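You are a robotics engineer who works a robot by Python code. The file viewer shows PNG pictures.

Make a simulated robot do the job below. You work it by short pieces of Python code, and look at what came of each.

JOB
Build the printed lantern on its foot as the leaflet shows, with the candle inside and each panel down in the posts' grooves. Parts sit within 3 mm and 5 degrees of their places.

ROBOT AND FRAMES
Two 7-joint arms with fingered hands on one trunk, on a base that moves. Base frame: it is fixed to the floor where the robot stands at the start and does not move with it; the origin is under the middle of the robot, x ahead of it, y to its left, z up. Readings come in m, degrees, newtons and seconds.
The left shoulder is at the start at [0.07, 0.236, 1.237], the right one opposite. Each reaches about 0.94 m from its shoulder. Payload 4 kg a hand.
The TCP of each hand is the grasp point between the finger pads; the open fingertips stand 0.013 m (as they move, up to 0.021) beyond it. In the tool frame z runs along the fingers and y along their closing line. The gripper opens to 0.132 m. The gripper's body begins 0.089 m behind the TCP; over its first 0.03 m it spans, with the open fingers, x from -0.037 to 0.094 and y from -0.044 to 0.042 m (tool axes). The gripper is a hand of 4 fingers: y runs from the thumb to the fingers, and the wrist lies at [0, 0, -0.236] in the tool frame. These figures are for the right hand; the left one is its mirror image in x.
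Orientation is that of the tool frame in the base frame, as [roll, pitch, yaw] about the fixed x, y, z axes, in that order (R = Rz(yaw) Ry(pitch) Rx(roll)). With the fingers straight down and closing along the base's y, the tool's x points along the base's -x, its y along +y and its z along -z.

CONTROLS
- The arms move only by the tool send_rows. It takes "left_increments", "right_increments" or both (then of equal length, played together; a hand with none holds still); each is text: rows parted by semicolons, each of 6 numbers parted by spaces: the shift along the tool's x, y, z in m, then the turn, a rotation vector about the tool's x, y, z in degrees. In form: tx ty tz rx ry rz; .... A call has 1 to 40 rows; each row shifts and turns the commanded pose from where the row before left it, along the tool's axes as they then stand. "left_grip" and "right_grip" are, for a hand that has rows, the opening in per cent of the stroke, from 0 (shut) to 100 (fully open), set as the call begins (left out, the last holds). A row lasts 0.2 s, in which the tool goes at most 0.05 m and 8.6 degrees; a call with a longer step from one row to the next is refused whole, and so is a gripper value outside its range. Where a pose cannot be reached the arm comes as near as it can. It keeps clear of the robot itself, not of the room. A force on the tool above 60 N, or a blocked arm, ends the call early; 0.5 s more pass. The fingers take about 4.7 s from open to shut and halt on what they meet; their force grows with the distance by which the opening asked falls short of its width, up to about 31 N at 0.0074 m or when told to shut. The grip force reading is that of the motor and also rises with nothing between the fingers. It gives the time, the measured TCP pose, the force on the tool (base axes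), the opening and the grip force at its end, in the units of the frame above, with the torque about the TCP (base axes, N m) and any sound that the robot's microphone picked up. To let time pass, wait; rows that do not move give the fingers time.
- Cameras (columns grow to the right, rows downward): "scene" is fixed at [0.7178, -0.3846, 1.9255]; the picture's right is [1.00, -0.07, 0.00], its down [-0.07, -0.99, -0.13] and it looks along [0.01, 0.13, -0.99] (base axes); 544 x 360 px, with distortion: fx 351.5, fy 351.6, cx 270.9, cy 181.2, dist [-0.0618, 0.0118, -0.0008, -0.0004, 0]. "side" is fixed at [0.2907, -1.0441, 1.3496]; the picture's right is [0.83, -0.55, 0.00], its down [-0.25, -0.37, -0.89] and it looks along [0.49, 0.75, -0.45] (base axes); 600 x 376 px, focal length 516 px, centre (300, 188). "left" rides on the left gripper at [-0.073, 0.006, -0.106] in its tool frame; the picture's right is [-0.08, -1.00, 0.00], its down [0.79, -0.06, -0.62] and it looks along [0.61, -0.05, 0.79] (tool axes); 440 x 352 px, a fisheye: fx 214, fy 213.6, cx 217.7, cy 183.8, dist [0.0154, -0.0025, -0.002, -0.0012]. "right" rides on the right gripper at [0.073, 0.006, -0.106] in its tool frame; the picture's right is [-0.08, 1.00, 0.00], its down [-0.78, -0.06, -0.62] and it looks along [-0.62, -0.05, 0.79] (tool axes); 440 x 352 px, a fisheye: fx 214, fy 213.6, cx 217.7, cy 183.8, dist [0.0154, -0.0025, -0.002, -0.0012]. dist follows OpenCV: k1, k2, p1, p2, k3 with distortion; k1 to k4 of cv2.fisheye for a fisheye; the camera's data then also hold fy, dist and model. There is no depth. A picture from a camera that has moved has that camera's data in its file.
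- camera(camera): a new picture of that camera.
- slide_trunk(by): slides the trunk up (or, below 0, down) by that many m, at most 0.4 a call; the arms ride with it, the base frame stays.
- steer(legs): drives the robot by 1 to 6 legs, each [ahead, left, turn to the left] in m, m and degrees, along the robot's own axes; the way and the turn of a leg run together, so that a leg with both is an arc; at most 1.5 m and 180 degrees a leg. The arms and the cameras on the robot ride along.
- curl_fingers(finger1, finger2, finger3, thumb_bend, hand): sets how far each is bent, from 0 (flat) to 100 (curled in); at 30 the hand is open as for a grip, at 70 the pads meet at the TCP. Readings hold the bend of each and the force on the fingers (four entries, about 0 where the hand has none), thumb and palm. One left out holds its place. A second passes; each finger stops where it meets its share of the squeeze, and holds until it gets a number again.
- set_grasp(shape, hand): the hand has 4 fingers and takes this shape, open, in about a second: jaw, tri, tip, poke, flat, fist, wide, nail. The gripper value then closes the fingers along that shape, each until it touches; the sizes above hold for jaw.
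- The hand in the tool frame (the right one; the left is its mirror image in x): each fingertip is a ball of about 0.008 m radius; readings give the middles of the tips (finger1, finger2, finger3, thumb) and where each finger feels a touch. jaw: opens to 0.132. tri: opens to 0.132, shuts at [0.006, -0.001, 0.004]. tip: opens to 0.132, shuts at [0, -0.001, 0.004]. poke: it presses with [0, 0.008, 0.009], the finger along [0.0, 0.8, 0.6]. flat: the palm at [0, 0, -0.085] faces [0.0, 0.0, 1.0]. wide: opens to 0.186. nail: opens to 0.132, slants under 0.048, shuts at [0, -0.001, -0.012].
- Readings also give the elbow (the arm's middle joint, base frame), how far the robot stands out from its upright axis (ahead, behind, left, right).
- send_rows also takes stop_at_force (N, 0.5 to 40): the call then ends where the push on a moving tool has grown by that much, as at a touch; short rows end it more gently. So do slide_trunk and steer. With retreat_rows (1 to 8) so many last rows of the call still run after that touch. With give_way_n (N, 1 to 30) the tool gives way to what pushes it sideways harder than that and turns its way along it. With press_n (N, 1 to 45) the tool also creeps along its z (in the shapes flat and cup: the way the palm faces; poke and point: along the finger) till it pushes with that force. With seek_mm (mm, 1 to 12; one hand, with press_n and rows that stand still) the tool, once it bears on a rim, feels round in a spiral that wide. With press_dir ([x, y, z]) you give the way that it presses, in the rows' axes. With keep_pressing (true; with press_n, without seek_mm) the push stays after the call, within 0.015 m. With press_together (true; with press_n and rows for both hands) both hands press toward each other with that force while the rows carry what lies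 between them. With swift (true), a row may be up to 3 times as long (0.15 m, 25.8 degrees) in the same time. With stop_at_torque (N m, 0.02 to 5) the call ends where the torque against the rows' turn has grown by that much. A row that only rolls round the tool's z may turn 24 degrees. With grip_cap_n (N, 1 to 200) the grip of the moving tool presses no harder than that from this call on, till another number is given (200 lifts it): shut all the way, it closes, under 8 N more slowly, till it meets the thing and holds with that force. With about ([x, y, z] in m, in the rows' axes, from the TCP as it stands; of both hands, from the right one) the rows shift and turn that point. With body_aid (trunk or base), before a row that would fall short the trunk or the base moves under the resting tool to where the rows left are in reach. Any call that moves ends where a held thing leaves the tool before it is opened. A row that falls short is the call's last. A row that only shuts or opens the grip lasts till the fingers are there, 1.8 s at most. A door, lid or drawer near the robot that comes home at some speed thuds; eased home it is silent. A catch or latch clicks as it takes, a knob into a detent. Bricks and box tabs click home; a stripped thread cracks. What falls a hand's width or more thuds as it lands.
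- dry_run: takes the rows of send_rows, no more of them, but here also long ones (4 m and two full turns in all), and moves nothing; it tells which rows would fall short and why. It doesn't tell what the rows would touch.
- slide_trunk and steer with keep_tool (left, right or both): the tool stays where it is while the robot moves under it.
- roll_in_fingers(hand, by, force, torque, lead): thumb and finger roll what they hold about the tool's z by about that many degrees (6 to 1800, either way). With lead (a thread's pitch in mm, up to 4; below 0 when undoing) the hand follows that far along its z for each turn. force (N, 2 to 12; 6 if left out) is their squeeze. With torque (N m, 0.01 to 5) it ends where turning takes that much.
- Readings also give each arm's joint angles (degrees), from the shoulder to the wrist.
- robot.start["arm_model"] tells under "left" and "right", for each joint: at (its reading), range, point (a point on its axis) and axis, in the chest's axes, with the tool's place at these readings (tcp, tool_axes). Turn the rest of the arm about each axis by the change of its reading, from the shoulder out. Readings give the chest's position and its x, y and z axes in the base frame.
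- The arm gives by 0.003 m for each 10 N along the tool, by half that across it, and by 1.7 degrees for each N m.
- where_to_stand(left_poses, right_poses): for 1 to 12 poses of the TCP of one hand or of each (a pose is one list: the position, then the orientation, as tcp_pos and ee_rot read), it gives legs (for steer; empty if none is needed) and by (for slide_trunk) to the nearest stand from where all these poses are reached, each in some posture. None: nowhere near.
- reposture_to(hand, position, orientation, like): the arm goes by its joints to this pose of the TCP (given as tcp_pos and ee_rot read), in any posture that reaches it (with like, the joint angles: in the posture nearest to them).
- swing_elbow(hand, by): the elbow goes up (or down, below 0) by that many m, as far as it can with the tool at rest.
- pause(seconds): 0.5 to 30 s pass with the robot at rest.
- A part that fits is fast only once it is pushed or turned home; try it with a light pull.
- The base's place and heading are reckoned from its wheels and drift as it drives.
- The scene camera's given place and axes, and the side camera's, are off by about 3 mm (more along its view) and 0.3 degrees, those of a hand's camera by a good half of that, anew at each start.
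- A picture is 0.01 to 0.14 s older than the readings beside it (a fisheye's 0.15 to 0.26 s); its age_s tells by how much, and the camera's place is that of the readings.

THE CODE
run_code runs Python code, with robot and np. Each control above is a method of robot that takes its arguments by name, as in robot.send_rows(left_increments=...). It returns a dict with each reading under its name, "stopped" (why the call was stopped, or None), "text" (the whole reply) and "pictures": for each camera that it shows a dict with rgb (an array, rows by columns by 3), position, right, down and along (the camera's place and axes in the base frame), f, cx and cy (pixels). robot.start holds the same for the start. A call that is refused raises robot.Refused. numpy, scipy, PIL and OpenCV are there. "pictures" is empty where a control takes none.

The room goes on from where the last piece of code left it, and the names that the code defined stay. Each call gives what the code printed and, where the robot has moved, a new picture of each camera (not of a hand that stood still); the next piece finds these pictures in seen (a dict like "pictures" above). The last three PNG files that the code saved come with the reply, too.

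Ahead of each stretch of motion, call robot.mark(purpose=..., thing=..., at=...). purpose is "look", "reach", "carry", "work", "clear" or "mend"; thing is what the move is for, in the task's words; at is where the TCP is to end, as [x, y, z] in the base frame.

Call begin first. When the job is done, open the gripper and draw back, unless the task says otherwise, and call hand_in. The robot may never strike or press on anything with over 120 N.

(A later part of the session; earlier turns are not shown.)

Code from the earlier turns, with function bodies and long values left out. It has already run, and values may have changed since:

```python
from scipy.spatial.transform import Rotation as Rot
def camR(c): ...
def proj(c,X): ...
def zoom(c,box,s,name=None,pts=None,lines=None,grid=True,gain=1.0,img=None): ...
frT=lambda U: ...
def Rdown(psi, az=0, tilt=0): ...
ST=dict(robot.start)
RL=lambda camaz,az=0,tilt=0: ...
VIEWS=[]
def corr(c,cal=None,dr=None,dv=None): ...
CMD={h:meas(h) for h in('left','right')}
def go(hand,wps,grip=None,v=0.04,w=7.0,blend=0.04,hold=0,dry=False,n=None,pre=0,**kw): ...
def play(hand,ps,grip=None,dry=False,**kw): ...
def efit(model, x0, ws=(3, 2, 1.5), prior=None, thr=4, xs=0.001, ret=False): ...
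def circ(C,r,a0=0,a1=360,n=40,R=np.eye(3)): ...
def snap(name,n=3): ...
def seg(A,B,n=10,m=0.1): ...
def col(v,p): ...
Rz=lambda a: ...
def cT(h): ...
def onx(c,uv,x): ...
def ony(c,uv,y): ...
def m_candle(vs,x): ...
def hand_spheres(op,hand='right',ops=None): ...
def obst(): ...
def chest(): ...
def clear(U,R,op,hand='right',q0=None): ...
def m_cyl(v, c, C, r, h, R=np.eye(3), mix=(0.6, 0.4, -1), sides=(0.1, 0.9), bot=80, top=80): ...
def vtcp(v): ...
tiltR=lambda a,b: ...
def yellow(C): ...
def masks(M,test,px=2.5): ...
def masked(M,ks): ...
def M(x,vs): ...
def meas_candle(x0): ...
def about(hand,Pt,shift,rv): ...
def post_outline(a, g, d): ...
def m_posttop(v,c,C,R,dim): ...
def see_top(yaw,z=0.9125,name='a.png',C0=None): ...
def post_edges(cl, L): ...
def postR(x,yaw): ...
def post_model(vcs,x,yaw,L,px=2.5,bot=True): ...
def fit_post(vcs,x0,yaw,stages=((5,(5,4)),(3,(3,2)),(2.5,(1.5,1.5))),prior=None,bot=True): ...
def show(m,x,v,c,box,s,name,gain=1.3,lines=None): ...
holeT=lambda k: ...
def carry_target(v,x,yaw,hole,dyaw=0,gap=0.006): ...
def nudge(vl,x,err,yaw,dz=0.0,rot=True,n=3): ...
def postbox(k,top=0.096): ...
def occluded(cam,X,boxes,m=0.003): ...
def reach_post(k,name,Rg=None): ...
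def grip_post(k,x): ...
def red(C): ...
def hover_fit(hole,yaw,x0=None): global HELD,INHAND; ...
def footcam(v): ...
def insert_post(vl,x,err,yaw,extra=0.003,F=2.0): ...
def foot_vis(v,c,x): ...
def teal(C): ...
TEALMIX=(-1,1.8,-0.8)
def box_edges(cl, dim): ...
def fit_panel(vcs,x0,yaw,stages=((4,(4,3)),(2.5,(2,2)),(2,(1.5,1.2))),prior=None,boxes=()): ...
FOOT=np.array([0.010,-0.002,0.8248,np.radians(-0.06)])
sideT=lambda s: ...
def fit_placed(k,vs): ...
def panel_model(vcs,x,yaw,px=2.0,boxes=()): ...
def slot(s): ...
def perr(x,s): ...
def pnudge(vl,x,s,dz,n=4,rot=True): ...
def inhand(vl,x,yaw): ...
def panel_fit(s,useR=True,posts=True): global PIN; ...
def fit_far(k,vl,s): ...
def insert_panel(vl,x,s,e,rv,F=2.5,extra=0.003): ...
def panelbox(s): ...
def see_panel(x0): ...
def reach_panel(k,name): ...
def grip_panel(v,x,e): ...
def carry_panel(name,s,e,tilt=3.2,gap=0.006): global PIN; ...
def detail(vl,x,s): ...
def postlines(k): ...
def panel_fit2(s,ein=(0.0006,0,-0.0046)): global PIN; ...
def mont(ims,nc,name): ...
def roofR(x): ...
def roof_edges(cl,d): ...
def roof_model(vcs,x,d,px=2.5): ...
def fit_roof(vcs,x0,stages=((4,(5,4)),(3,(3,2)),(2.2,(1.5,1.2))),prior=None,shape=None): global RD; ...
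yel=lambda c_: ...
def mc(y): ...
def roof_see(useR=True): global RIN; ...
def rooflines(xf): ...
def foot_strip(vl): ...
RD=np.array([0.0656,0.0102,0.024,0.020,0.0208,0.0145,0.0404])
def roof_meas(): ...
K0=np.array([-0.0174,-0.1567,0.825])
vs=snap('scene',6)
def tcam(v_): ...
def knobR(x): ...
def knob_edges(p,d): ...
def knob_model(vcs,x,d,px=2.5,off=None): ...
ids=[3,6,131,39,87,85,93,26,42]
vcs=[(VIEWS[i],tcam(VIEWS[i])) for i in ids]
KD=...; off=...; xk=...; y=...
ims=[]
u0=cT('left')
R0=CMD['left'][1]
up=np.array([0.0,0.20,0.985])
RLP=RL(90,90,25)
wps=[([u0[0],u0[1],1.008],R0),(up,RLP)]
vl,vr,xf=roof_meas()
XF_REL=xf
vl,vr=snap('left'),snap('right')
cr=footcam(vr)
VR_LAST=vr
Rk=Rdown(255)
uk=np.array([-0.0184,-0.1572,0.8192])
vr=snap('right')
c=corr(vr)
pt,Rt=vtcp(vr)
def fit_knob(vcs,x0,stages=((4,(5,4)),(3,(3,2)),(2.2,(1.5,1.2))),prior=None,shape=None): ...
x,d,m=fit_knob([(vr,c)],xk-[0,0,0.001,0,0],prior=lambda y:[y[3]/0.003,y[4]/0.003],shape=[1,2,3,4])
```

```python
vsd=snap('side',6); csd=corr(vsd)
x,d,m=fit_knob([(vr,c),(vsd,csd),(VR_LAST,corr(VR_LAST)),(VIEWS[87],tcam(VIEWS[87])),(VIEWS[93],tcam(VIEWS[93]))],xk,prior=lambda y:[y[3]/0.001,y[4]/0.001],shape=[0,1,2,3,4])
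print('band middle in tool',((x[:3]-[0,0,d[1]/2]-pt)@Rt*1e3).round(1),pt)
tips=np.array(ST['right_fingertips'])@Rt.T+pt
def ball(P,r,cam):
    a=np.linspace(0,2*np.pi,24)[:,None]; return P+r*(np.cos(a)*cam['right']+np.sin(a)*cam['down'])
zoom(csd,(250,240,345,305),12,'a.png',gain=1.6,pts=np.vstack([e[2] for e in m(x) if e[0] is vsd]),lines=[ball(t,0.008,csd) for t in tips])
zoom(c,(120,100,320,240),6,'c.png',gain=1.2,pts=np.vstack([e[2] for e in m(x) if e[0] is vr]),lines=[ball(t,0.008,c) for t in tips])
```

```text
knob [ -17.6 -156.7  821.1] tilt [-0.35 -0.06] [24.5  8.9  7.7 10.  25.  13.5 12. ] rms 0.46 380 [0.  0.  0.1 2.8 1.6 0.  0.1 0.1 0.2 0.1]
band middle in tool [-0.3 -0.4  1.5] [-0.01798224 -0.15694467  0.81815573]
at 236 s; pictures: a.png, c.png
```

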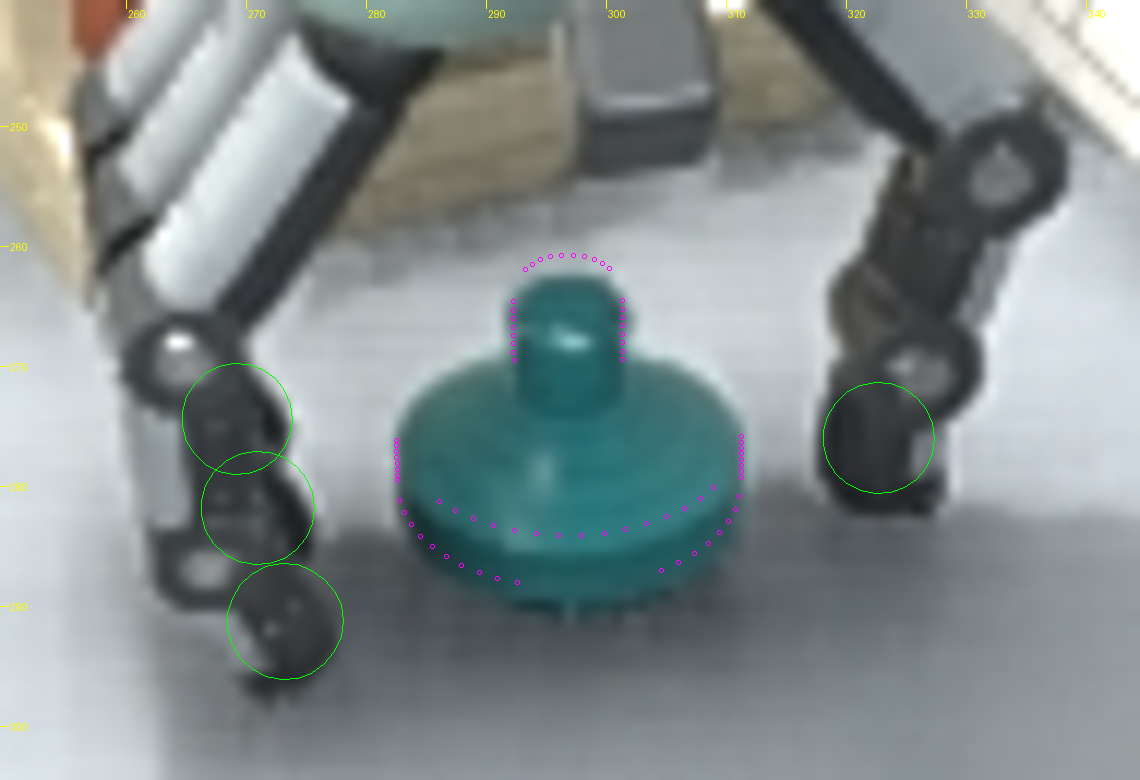

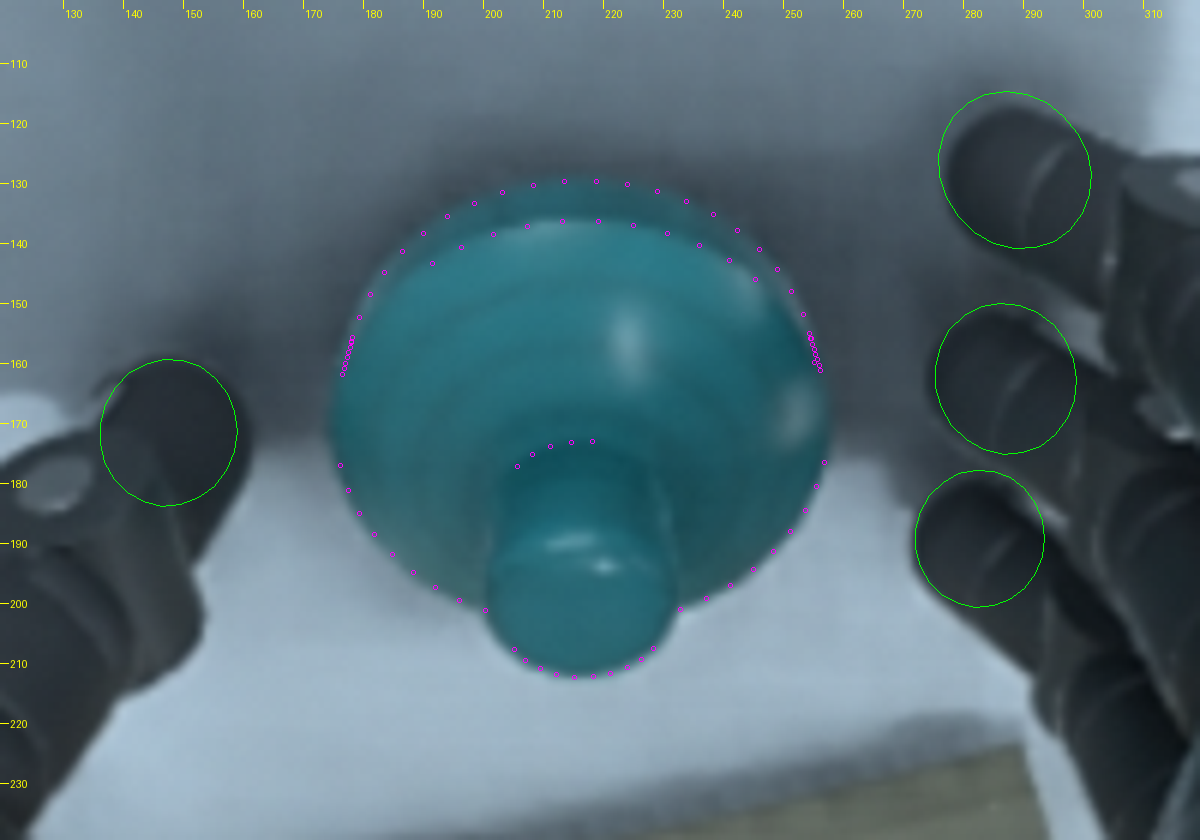

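```python
KD=np.array([0.0245,0.009,0.008,0.0103,0.0245,0.0137,0.0105])
go('right',[(cT('right')+[0,0,0.003],CMD['right'][1])],n=1,hold=9,grip=0,grip_cap_n=10)
vr=snap('right'); c=corr(vr); pt,Rt=vtcp(vr); vr['held']=True
x,d,m=fit_knob([(vr,c)],x)
print('band middle in tool',((x[:3]-[0,0,d[1]/2]-pt)@Rt*1e3).round(1))
show(m,x,vr,c,(130,100,310,240),6,'c.png',gain=1.1)
vsd=snap('side'); zoom(vsd,(250,240,345,305),12,'a.png',gain=1.6)
```

```text
right T [-0.0183 -0.1579  0.8218] psi 254.8 z [-0.004 -0.001 -1.   ] F [0.3, 0.9, 0.2] w 0.0391 g 6.9 ff [2.0, 2.4, 1.7, 0.1, 6.3, 0.0]
  tips [[0.0237, 0.0196, 0.0055], [0.0003, 0.0302, 0.0043], [-0.0228, 0.0213, 0.005], [0.0003, -0.0325, 0.0037]] bend [63.0, 56.0, 62.0, 56.0]
  q [95.9, 35.1, -118.6, 123.3, -65.9, -9.5, 18.2] elbow [-0.   -0.41  1.26] stopped None t 238.8
  extra {'left_mean force': [0.13, -0.03, -0.05], 'right_mean force': [-0.03, -0.11, -0.01], 'right_touch': [[0.0178, 0.0149, 0.0057], [0.0013, 0.0239, 0.0047], [-0.0192, 0.0164, 0.0052], [-0.0012, -0.0262, 0.0049]]}
  meas-cmd [ 0.1 -0.7 -0.4] rot [-0.04  0.22 -0.2 ]
  cam-cmd [ 1.6 -0.8 -1. ]
knob [ -16.6 -156.9  821.4] tilt [ 0.32 -0.45]  rms 0.33 69 [0.1 0.1 0.1 4.1 4.1]
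band middle in tool [-1.3 -0.7  4.6]
at 239 s; pictures: scene, right, side, c.png, a.png
```

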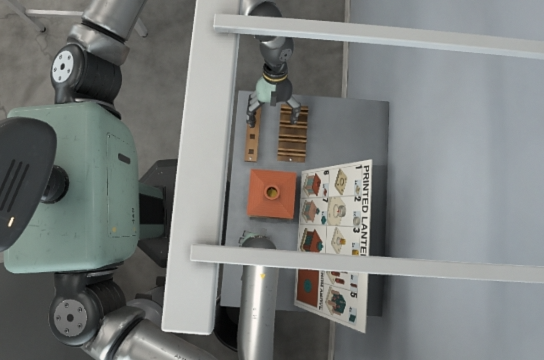

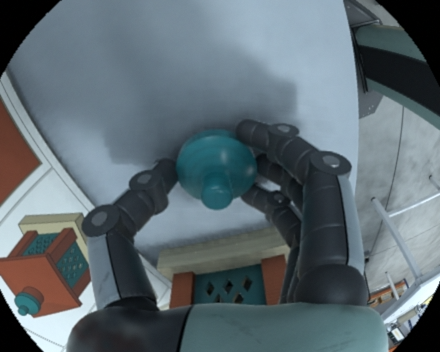

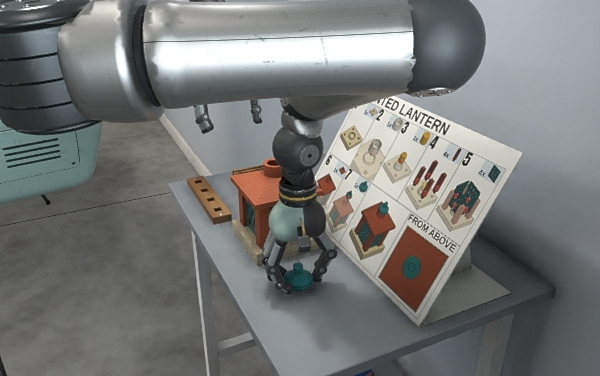

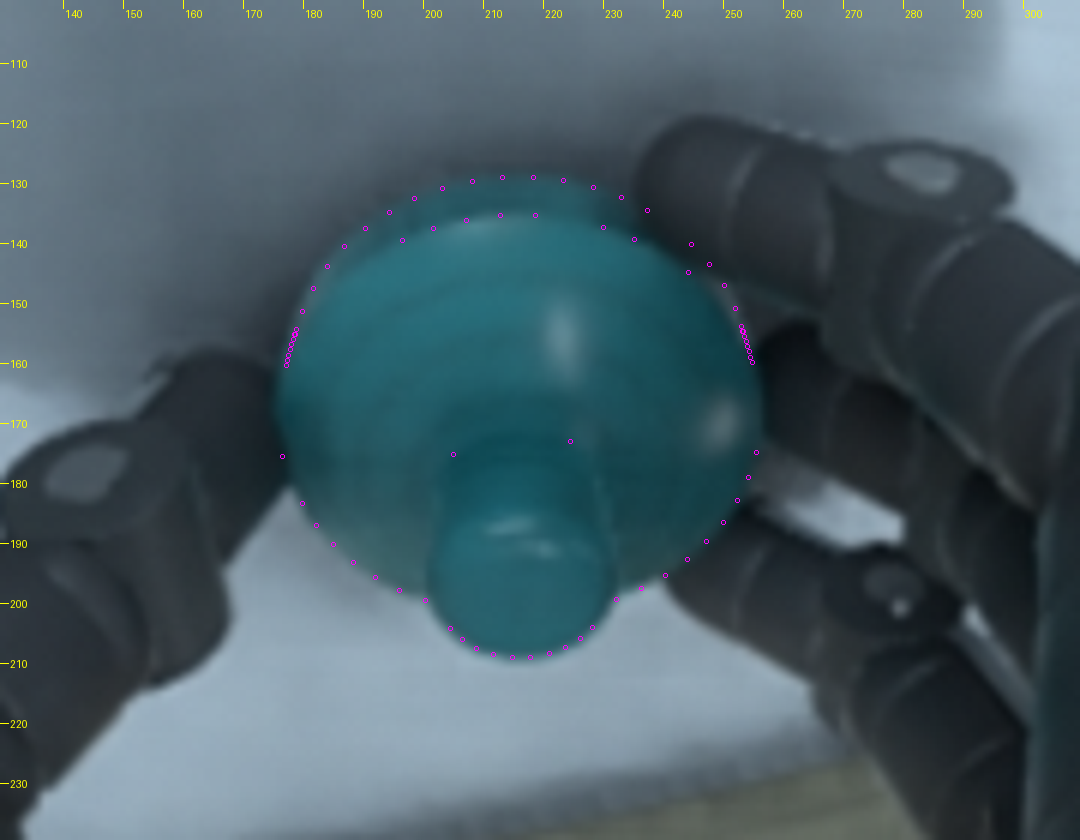

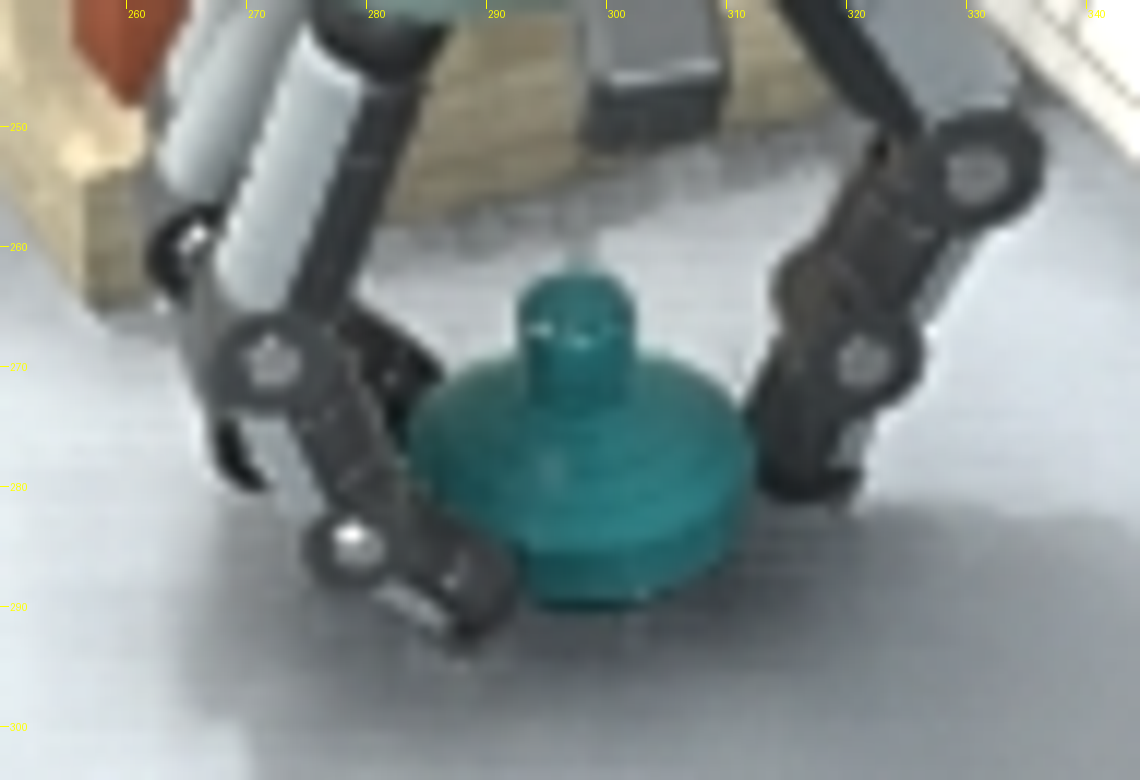

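```python
KIN=(x[:3]-pt)@Rt
CH=FOOT[:3]+[0.0006,0.0007,0.1404]
u0=cT('right'); uh=CH+[-0.0012,-0.0006,0.029]
robot.mark(purpose='carry',thing='knob',at=[float(t) for t in frT(uh-[0,0,0.019])])
go('right',[([u0[0],u0[1],1.008],Rk),([uh[0],uh[1],1.008],Rk),(uh,Rk)],v=0.026,w=8,blend=0.06)
def knob_meas():
    global KIN
    vr,vl,vsd=snap('right'),snap('left'),snap('side'); out=[]
    x0=XF_REL+np.r_[FOOT[:3],0,0,0]
    for v_ in (vr,vl,vsd):
        c=corr(v_); sg=0.01 if v_ is vr else 0.001
        xr_,_,mr=fit_roof([(v_,c)],x0,stages=((3,(3,2)),(2.2,(1.5,1.2))),prior=lambda y:np.r_[(y[:3]-x0[:3])/sg,(y[3:]-[0,0,x0[5]])/0.002])
        R=roofR(xr_)@Rz(-x0[5]); d=dict(c); d['position']=R.T@(c['position']-xr_[:3])-[0,0,RD[6]]; d['right'],d['down'],d['along']=camR(c)@R; out.append((v_,d)); v_['cc']=d; v_['roof']=xr_
    pt,Rt=vtcp(vr); xr_=vr['roof']; x0=np.r_[pt+Rt@KIN-xr_[:3]-RD[6]*roofR(xr_)[:,2],0,0]
    x1,_,_=fit_knob(out[:1],x0); x2,_,m=fit_knob(out[:2],x1,stages=((3,(3,2)),(2.2,(1.5,1.2))))
    for xx in(x1,x2): print('plug bottom',((xx[:3]-(KD[1]+KD[6])*knobR(xx)[:,2])*1e3).round(1))
    R=knobR(x2); L=[circ(np.zeros(3),RD[4])[0],circ(np.zeros(3),RD[5])[0],circ(x2[:3]-(KD[1]+KD[6])*R[:,2],KD[5],R=R)[0]]
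    zoom(vr['cc'],(150,90,290,230),6,'a.png',gain=1.2,lines=L,pts=np.vstack([e[2] for e in m(x2) if e[0] is vr]))
    p=proj(vsd['cc'],np.zeros((1,3)))[0]
    mont([zoom(vl['cc'],(185,205,250,275),9,gain=1.2,lines=L,pts=np.vstack([e[2] for e in m(x2) if e[0] is vl])),zoom(vl['cc'],(185,205,250,275),9,gain=1.2)],2,'b.png')
    zoom(vsd['cc'],(p[0]-40,p[1]-40,p[0]+40,p[1]+30),10,'c.png',gain=1.4)
    return vr,vl,x2
vr,vl,x=knob_meas()
```

```text
right T [ 8.900e-03 -5.000e-04  9.948e-01] psi 254.8 z [-0.004 -0.002 -1.   ] F [0.7, 0.3, -0.6] w 0.0378 g 9.7 ff [3.0, 3.5, 3.3, 0.0, 10.1, 0.0]
  tips [[0.0237, 0.0196, 0.0055], [0.0001, 0.03, 0.0059], [-0.0228, 0.0213, 0.005], [0.0, -0.0319, 0.0042]] bend [63.0, 56.0, 62.0, 56.0]
  q [118.0, 11.8, -109.2, 110.1, -68.2, 21.2, 31.0] elbow [-0.02 -0.28  1.39] stopped None t 242.4
  extra {'right_touch': [[0.0179, 0.0144, 0.0051], [0.0002, 0.024, 0.0049], [-0.019, 0.0159, 0.0042], [-0.0019, -0.0264, 0.0032]]}
  meas-cmd [-0.5  1.4  0.6] rot [-0.14  0.25 -0.2 ]
  cam-cmd [1.7 0.2 0.4]
  cam-cmd [-0.4  0.7 -2.2]
roof [ 9.900e+00 -7.000e-01  9.251e+02] tilt/yaw [-0.21  0.02 -0.47]  rms 0.14 63 [0.1 0.1 0.2 3.9 2.  1.1]
roof [  9.3   1.4 925.9] tilt/yaw [-0.8  -0.01 -0.43]  rms 0.31 106 [0.1 0.6 0.2 4.2 1.6 1.6]
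roof [ 10.3  -5.4 924. ] tilt/yaw [ 0.05 -0.   -0.72]  rms 0.27 120 [0.5 1.2 0.7 2.2 1.6 2.9]
knob [ 0.7  0.3 29.3] tilt [-0.77 -1.01]  rms 0.29 65 [0.1 0.1 0.1 4.2 4.5]
knob [ 0.6  0.3 29.2] tilt [-0.55 -1.45]  rms 0.35 115 [0.  0.1 0.1 4.  4.3]
plug bottom [1.  0.  9.8]
plug bottom [1.1 0.1 9.7]
at 242 s; pictures: scene, right, side, a.png, b.png, c.png
```

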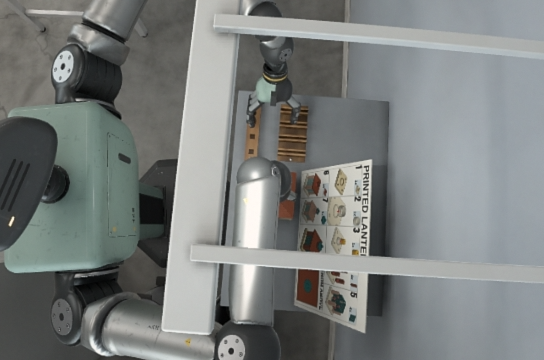

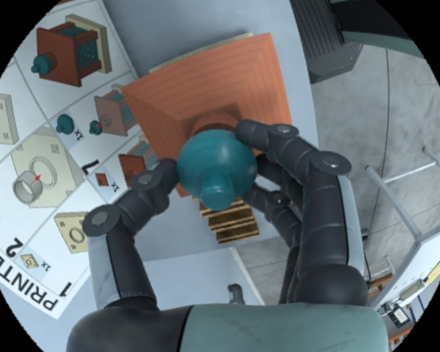

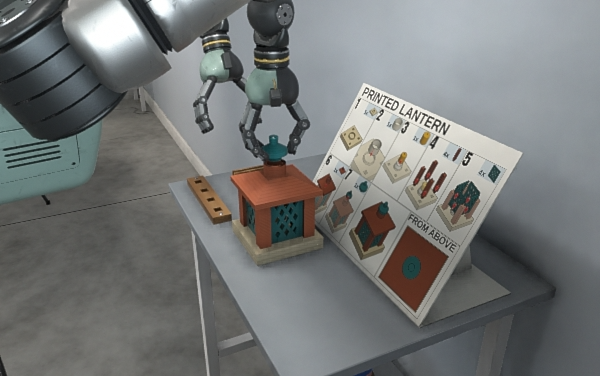

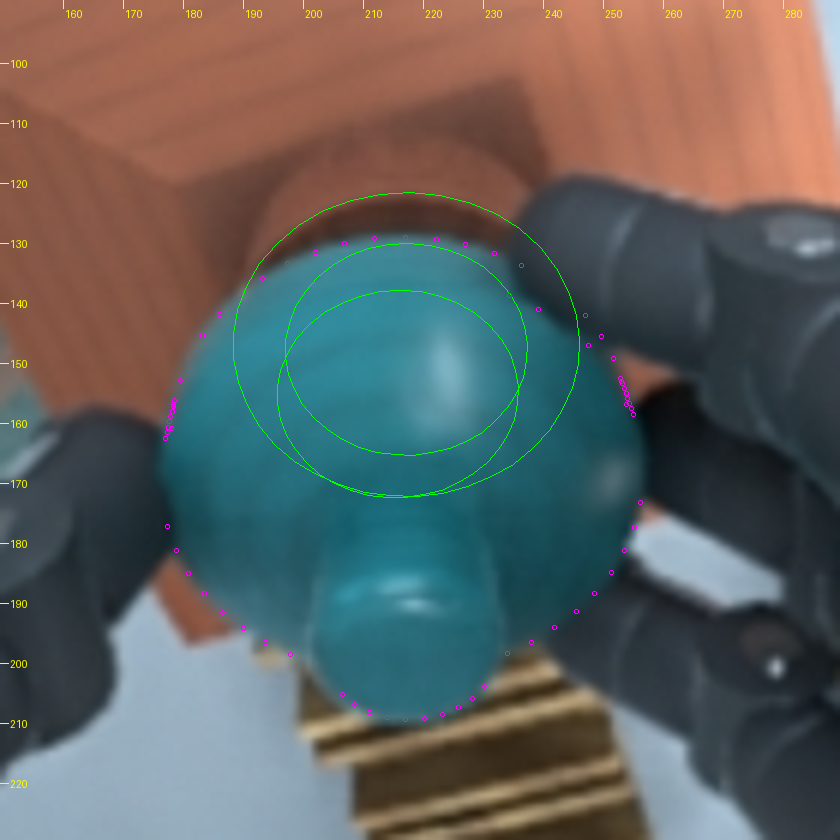

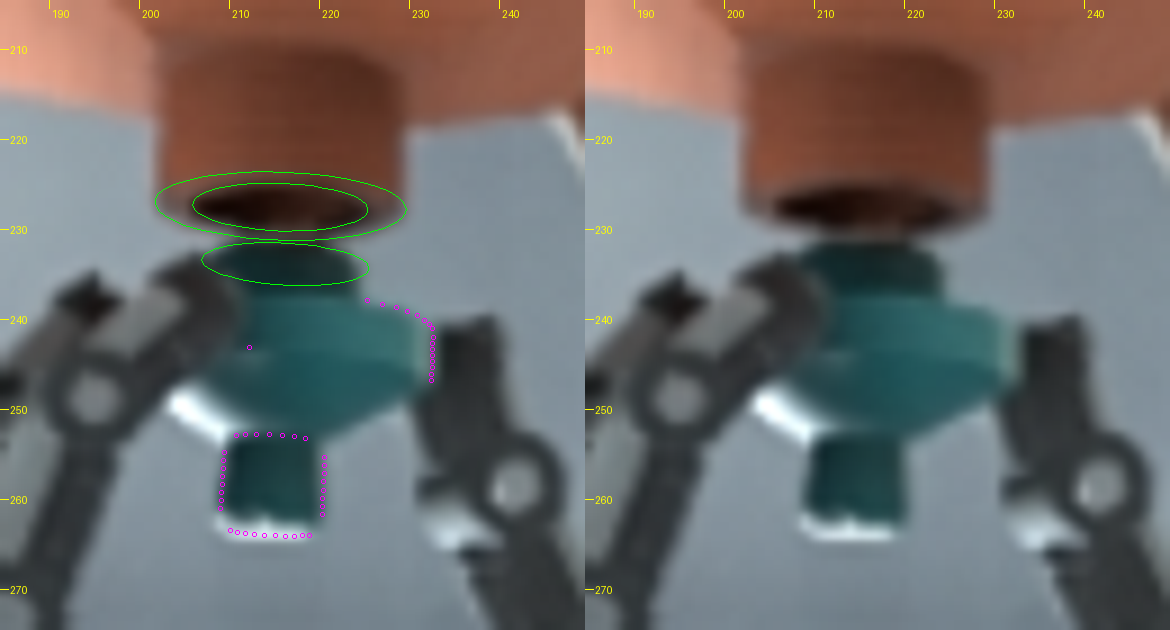

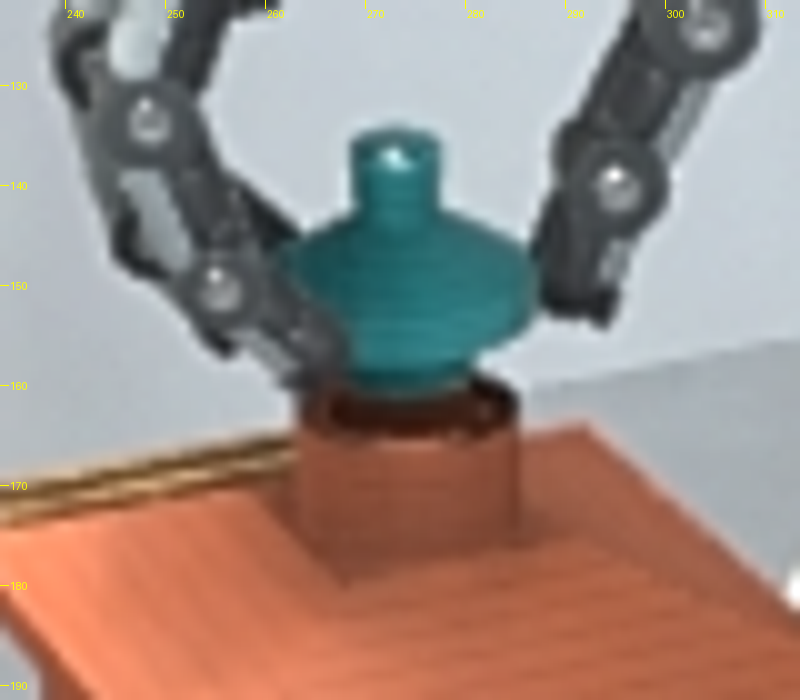

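```python
u0=cT('right'); z0=ST['right_tcp_pos'][2]
zs=[0.002,0.005,0.0075,0.0095,0.0112,0.013,0.015,0.017,0.0188,0.0204,0.0218,0.023,0.0242]
ps=[(frT(u0+[-0.0005*min(1,(j+1)/2),-0.0002*min(1,(j+1)/2),-z]),CMD['right'][1]) for j,z in enumerate(zs)]
r=play('right',ps,stop_at_force=3.0); print('down',(z0-ST['right_tcp_pos'][2])*1e3)
vr,vl,x=knob_meas()
```

```text
right T [ 0.0091 -0.002   0.9757] psi 254.8 z [-0.006 -0.    -1.   ] F [0.2, -0.5, 0.5] w 0.0384 g 10.3 ff [3.2, 3.6, 3.5, 0.0, 10.3, 0.0]
  tips [[0.0237, 0.0196, 0.0055], [0.0001, 0.03, 0.0059], [-0.0229, 0.0196, 0.0051], [0.0002, -0.0329, 0.0025]] bend [64.0, 57.0, 63.0, 56.0]
  q [116.0, 11.5, -110.3, 110.1, -67.4, 18.9, 31.0] elbow [-0.01 -0.28  1.38] stopped stopped in row 11 (right hand): the force on the tool changed by as much as was asked; the commanded pose now lies on the row's line, as far along as the tool got t 245.2
  extra {'right_touch': [[0.0178, 0.0148, 0.0048], [0.0013, 0.0239, 0.0047], [-0.0189, 0.0158, 0.0049], [-0.0005, -0.0262, 0.004]], 'stopped in row 11 (right hand)': "the force on the tool changed by as much as was asked; the commanded pose now lies on the row's line, as far along as the tool got"}
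  meas-cmd [0.2 0.1 5.7] rot [-0.02  0.32 -0.2 ]
  CMD reset
down 19.100000000000005
  cam-cmd [0.9 2.4 1.2]
  cam-cmd [-0.4  0.9 -2.4]
roof [ 1.050e+01 -2.000e-01  9.255e+02] tilt/yaw [-0.24  0.06 -0.58]  rms 0.12 68 [0.1 0.1 0.1 2.6 2.2 1.1]
roof [  9.3   1.9 925. ] tilt/yaw [-0.04 -0.   -0.52]  rms 0.23 84 [0.1 0.5 0.2 2.  1.7 1.9]
roof [ 10.6  -4.8 923.6] tilt/yaw [ 0.08 -0.04 -0.75]  rms 0.25 91 [0.6 1.4 0.8 2.7 1.8 3.3]
knob [-0.3  0.3 10.7] tilt [ 0.06 -0.65]  rms 0.28 66 [0.1 0.1 0.1 4.5 4.5]
knob [-0.3  0.4 10.5] tilt [-0.16 -0.66]  rms 0.29 109 [0.  0.1 0.1 4.  4. ]
plug bottom [-0.1  0.3 -8.8]
plug bottom [-0.   0.3 -9. ]
at 245 s; pictures: scene, right, side, a.png, b.png, c.png
```

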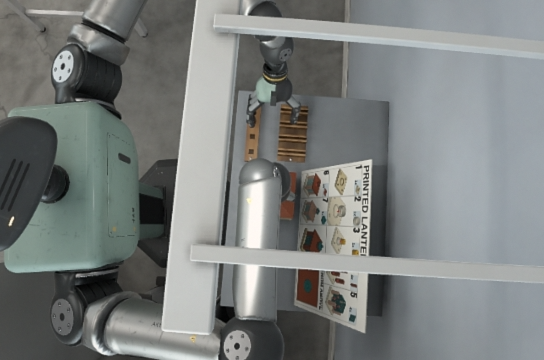

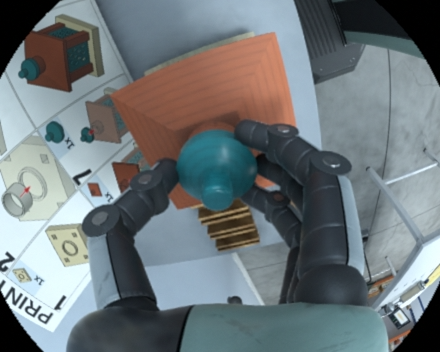

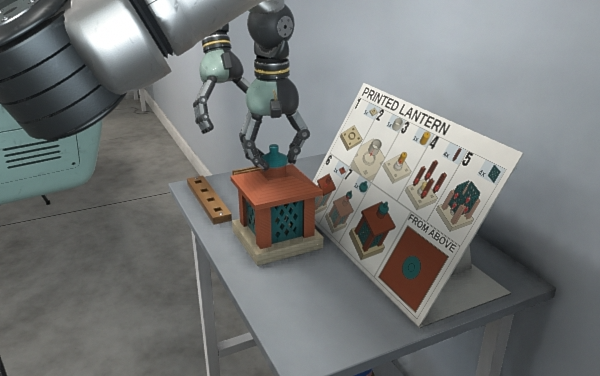

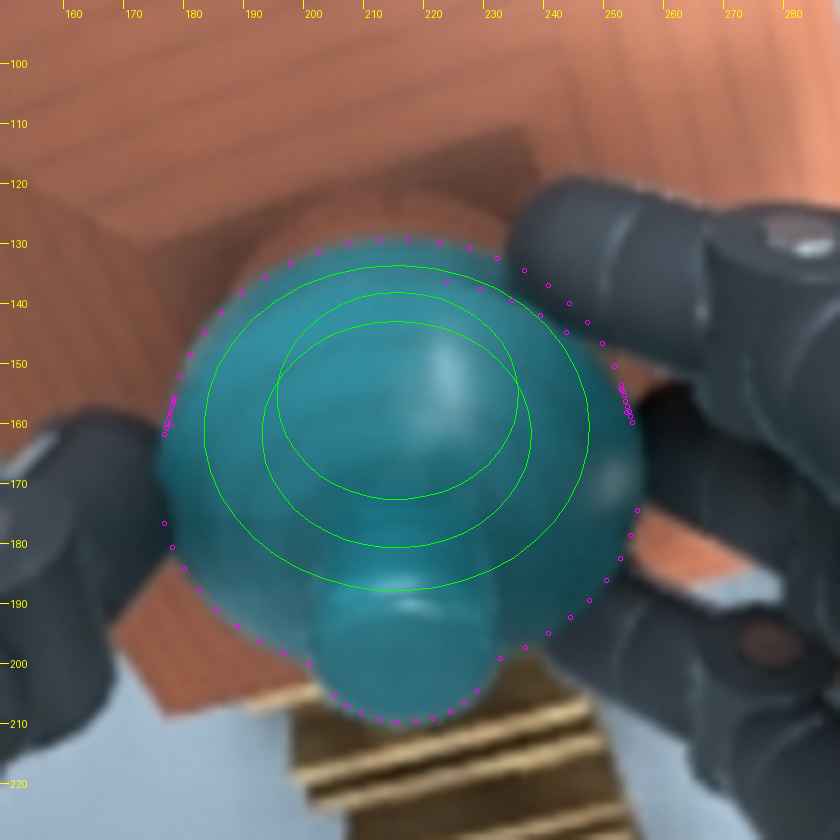

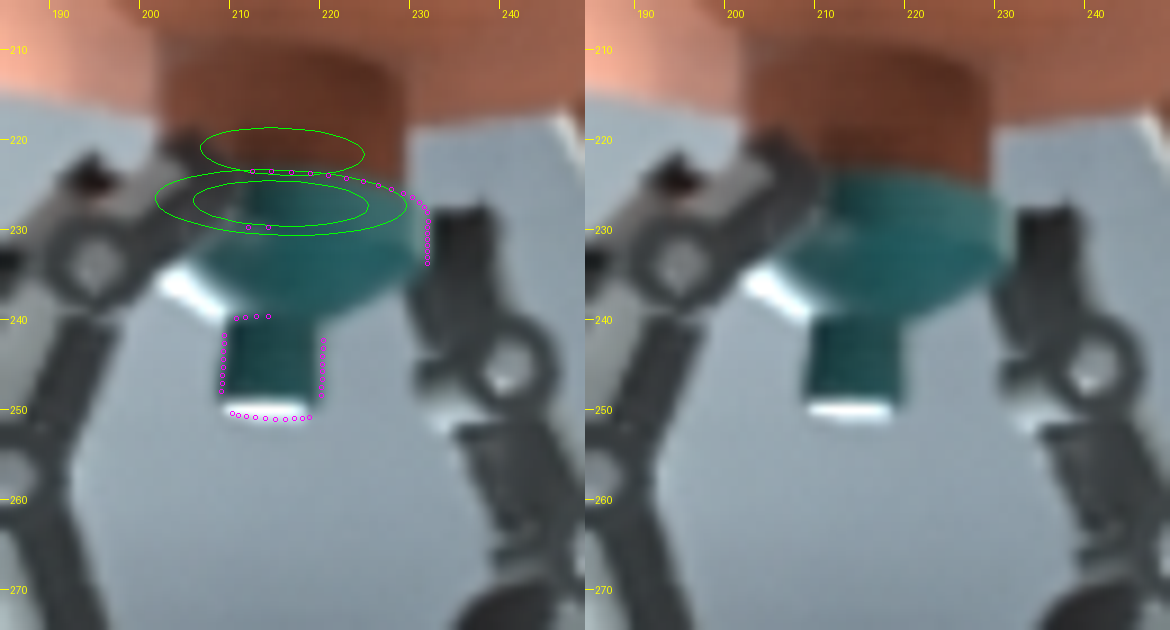

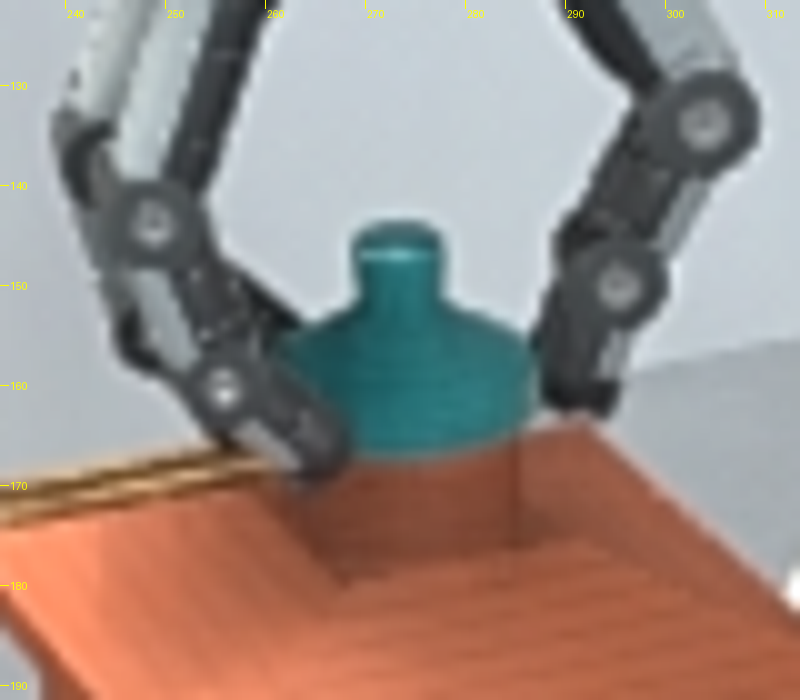

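```python
u0=cT('right'); up=np.array([-0.04,-0.20,1.0]); RRP=Rdown(255,-105,20)
wps=[([u0[0],u0[1],1.022],Rk),(up,RRP)]
print(clear(up,RRP,0.095,'right',ST['right_joint angles']))
go('right',wps,v=0.03,w=8,blend=0.025,dry=True)
robot.mark(purpose='clear',thing='knob',at=[float(t) for t in frT(up)])
go('right',[],hold=1,grip=0.066)
go('right',wps,v=0.03,w=8,blend=0.025,grip=0.095)
vr,vl,vsd,vs=snap('right',5),snap('left',5),snap('side',6),snap('scene',6)
mont([zoom(vr,(140,90,300,280),4,gain=1.2).rotate(180),zoom(vl,(140,90,300,280),4,gain=1.2).rotate(180)],2,'a.png')
zoom(vsd,(215,130,420,280),6,'b.png',gain=1.3); zoom(vs,(235,160,305,230),10,'c.png')
```

```text
{'wall': 356, 'leaf': 165, 'strut': 170, 'tab': 179, 'arm': 301, 'q': array([ 80.,  69., -64., 143., -83.,  11.,   8.]), 'e': np.float64(0.0015)}
11 right hand would fall short: row 10 (row 10: joint 4 at its end (1 is at the shoulder); short by 0.013 m and 1.0 degrees; the last pose is in reach with the trunk moved by 0.05 m; with body_aid the robot looks for a place from which the rows are in reach)
right fingertips at the last pose, as now bent (base frame): [[0.636, -0.501, 0.987], [0.634, -0.477, 0.994], [0.651, -0.461, 1.003], [0.692, -0.502, 0.997]]
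right T [ 0.0089 -0.0013  0.9766] psi 254.8 z [-0.004 -0.002 -1.   ] F [0.0, 0.1, -0.3] w 0.0672 g 0.1 ff [0.0, 0.1, 0.0, 0.0, 0.0, 0.1]
  tips [[0.0231, 0.0411, 0.0062], [0.0001, 0.0409, 0.0049], [-0.023, 0.0408, 0.0049], [-0.0005, -0.0445, 0.0044]] bend [50.0, 50.0, 50.0, 49.0]
  q [116.0, 11.6, -110.3, 110.2, -67.4, 18.8, 31.0] elbow [-0.01 -0.28  1.38] stopped None t 246.8
  extra {'left_mean force': [0.1, -0.01, 0.22], 'right_mean force': [0.12, 0.05, 0.45]}
  meas-cmd [-0.2  0.7  0.9] rot [-0.14  0.25 -0.2 ]
11 right hand would fall short: row 10 (row 10: joint 4 at its end (1 is at the shoulder); short by 0.013 m and 1.0 degrees; the last pose is in reach with the trunk moved by 0.05 m; with body_aid the robot looks for a place from which the rows are in reach)
right fingertips at the last pose, as now bent (base frame): [[0.615, -0.493, 0.987], [0.624, -0.473, 0.995], [0.632, -0.453, 1.003], [0.702, -0.506, 0.996]]
Traceback (most recent call last):
  File "code108", line 7, in <module>
    go('right',wps,v=0.03,w=8,blend=0.025,grip=0.095)
    ~~^^^^^^^^^^^^^^^^^^^^^^^^^^^^^^^^^^^^^^^^^^^^^^^
  File "code16", line 6, in go
    return play(hand,ps,grip,dry,**kw)
  File "code16", line 13, in play
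    raise RuntimeError('short')
RuntimeError: short
at 247 s; pictures: scene, right, side
```

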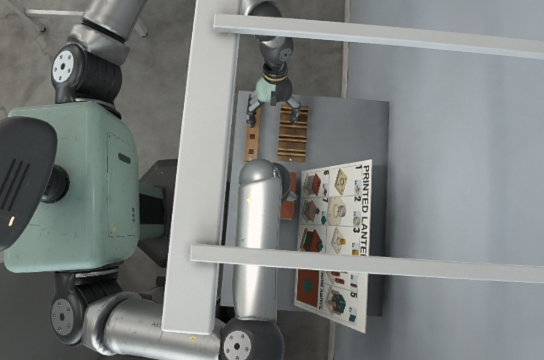

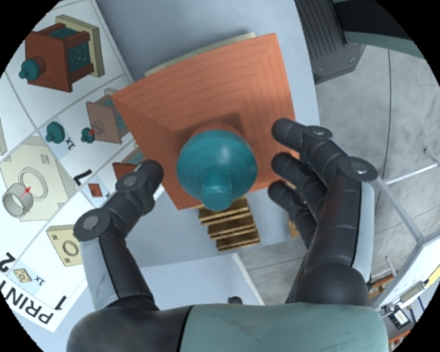

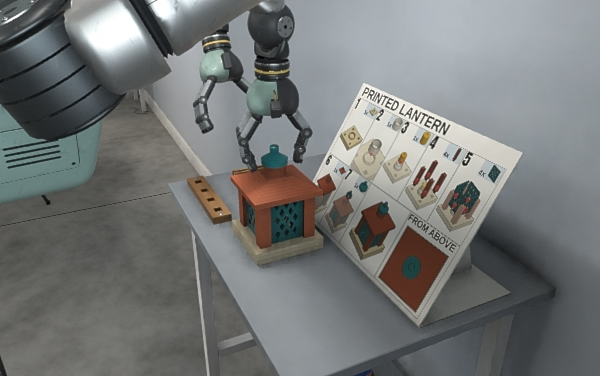

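```python
up=np.array([0.01,-0.20,1.02])
wps=[([u0[0],u0[1],1.022],Rk),(up,Rk)]
print(clear(up,Rk,0.095,'right',ST['right_joint angles']))
robot.mark(purpose='clear',thing='knob',at=[float(t) for t in frT(up)])
go('right',wps,v=0.03,w=8,blend=0.025,grip=0.095)
vr,vl,vsd,vs=snap('right',5),snap('left',5),snap('side',6),snap('scene',6)
mont([zoom(vr,(160,130,320,320),4,gain=1.2,grid=False).rotate(180),zoom(vl,(140,90,300,280),4,gain=1.2,grid=False).rotate(180)],2,'a.png')
zoom(vsd,(215,130,420,280),6,'b.png',gain=1.3); zoom(vs,(235,160,305,230),10,'c.png')
```

```text
{'wall': 304, 'leaf': 132, 'strut': 137, 'tab': 206, 'arm': 268, 'q': array([ 127.,   45., -116.,  129.,  -75.,   21.,   14.]), 'e': np.float64(0.0)}
right T [ 0.0092 -0.199   1.0192] psi 254.8 z [-0.005  0.001 -1.   ] F [0.3, -0.4, -0.5] w 0.0924 g 0.0 ff [0.0, 0.0, 0.0, 0.1, 0.0, 0.1]
  tips [[0.0235, 0.0553, 0.0052], [-0.0001, 0.0548, 0.0046], [-0.0232, 0.0549, 0.0058], [-0.0001, -0.0572, 0.0035]] bend [42.0, 41.0, 41.0, 43.0]
  q [130.2, 43.5, -119.6, 129.6, -71.6, 21.4, 15.3] elbow [-0.08 -0.47  1.4 ] stopped None t 249.3
  meas-cmd [-0.8  1.  -0.8] rot [ 0.08  0.29 -0.2 ]
  cam-cmd [0.7 0.9 0.2]
  cam-cmd [-0.4  0.2 -2.2]
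at 249 s; pictures: scene, right, side, a.png, b.png, c.png
```

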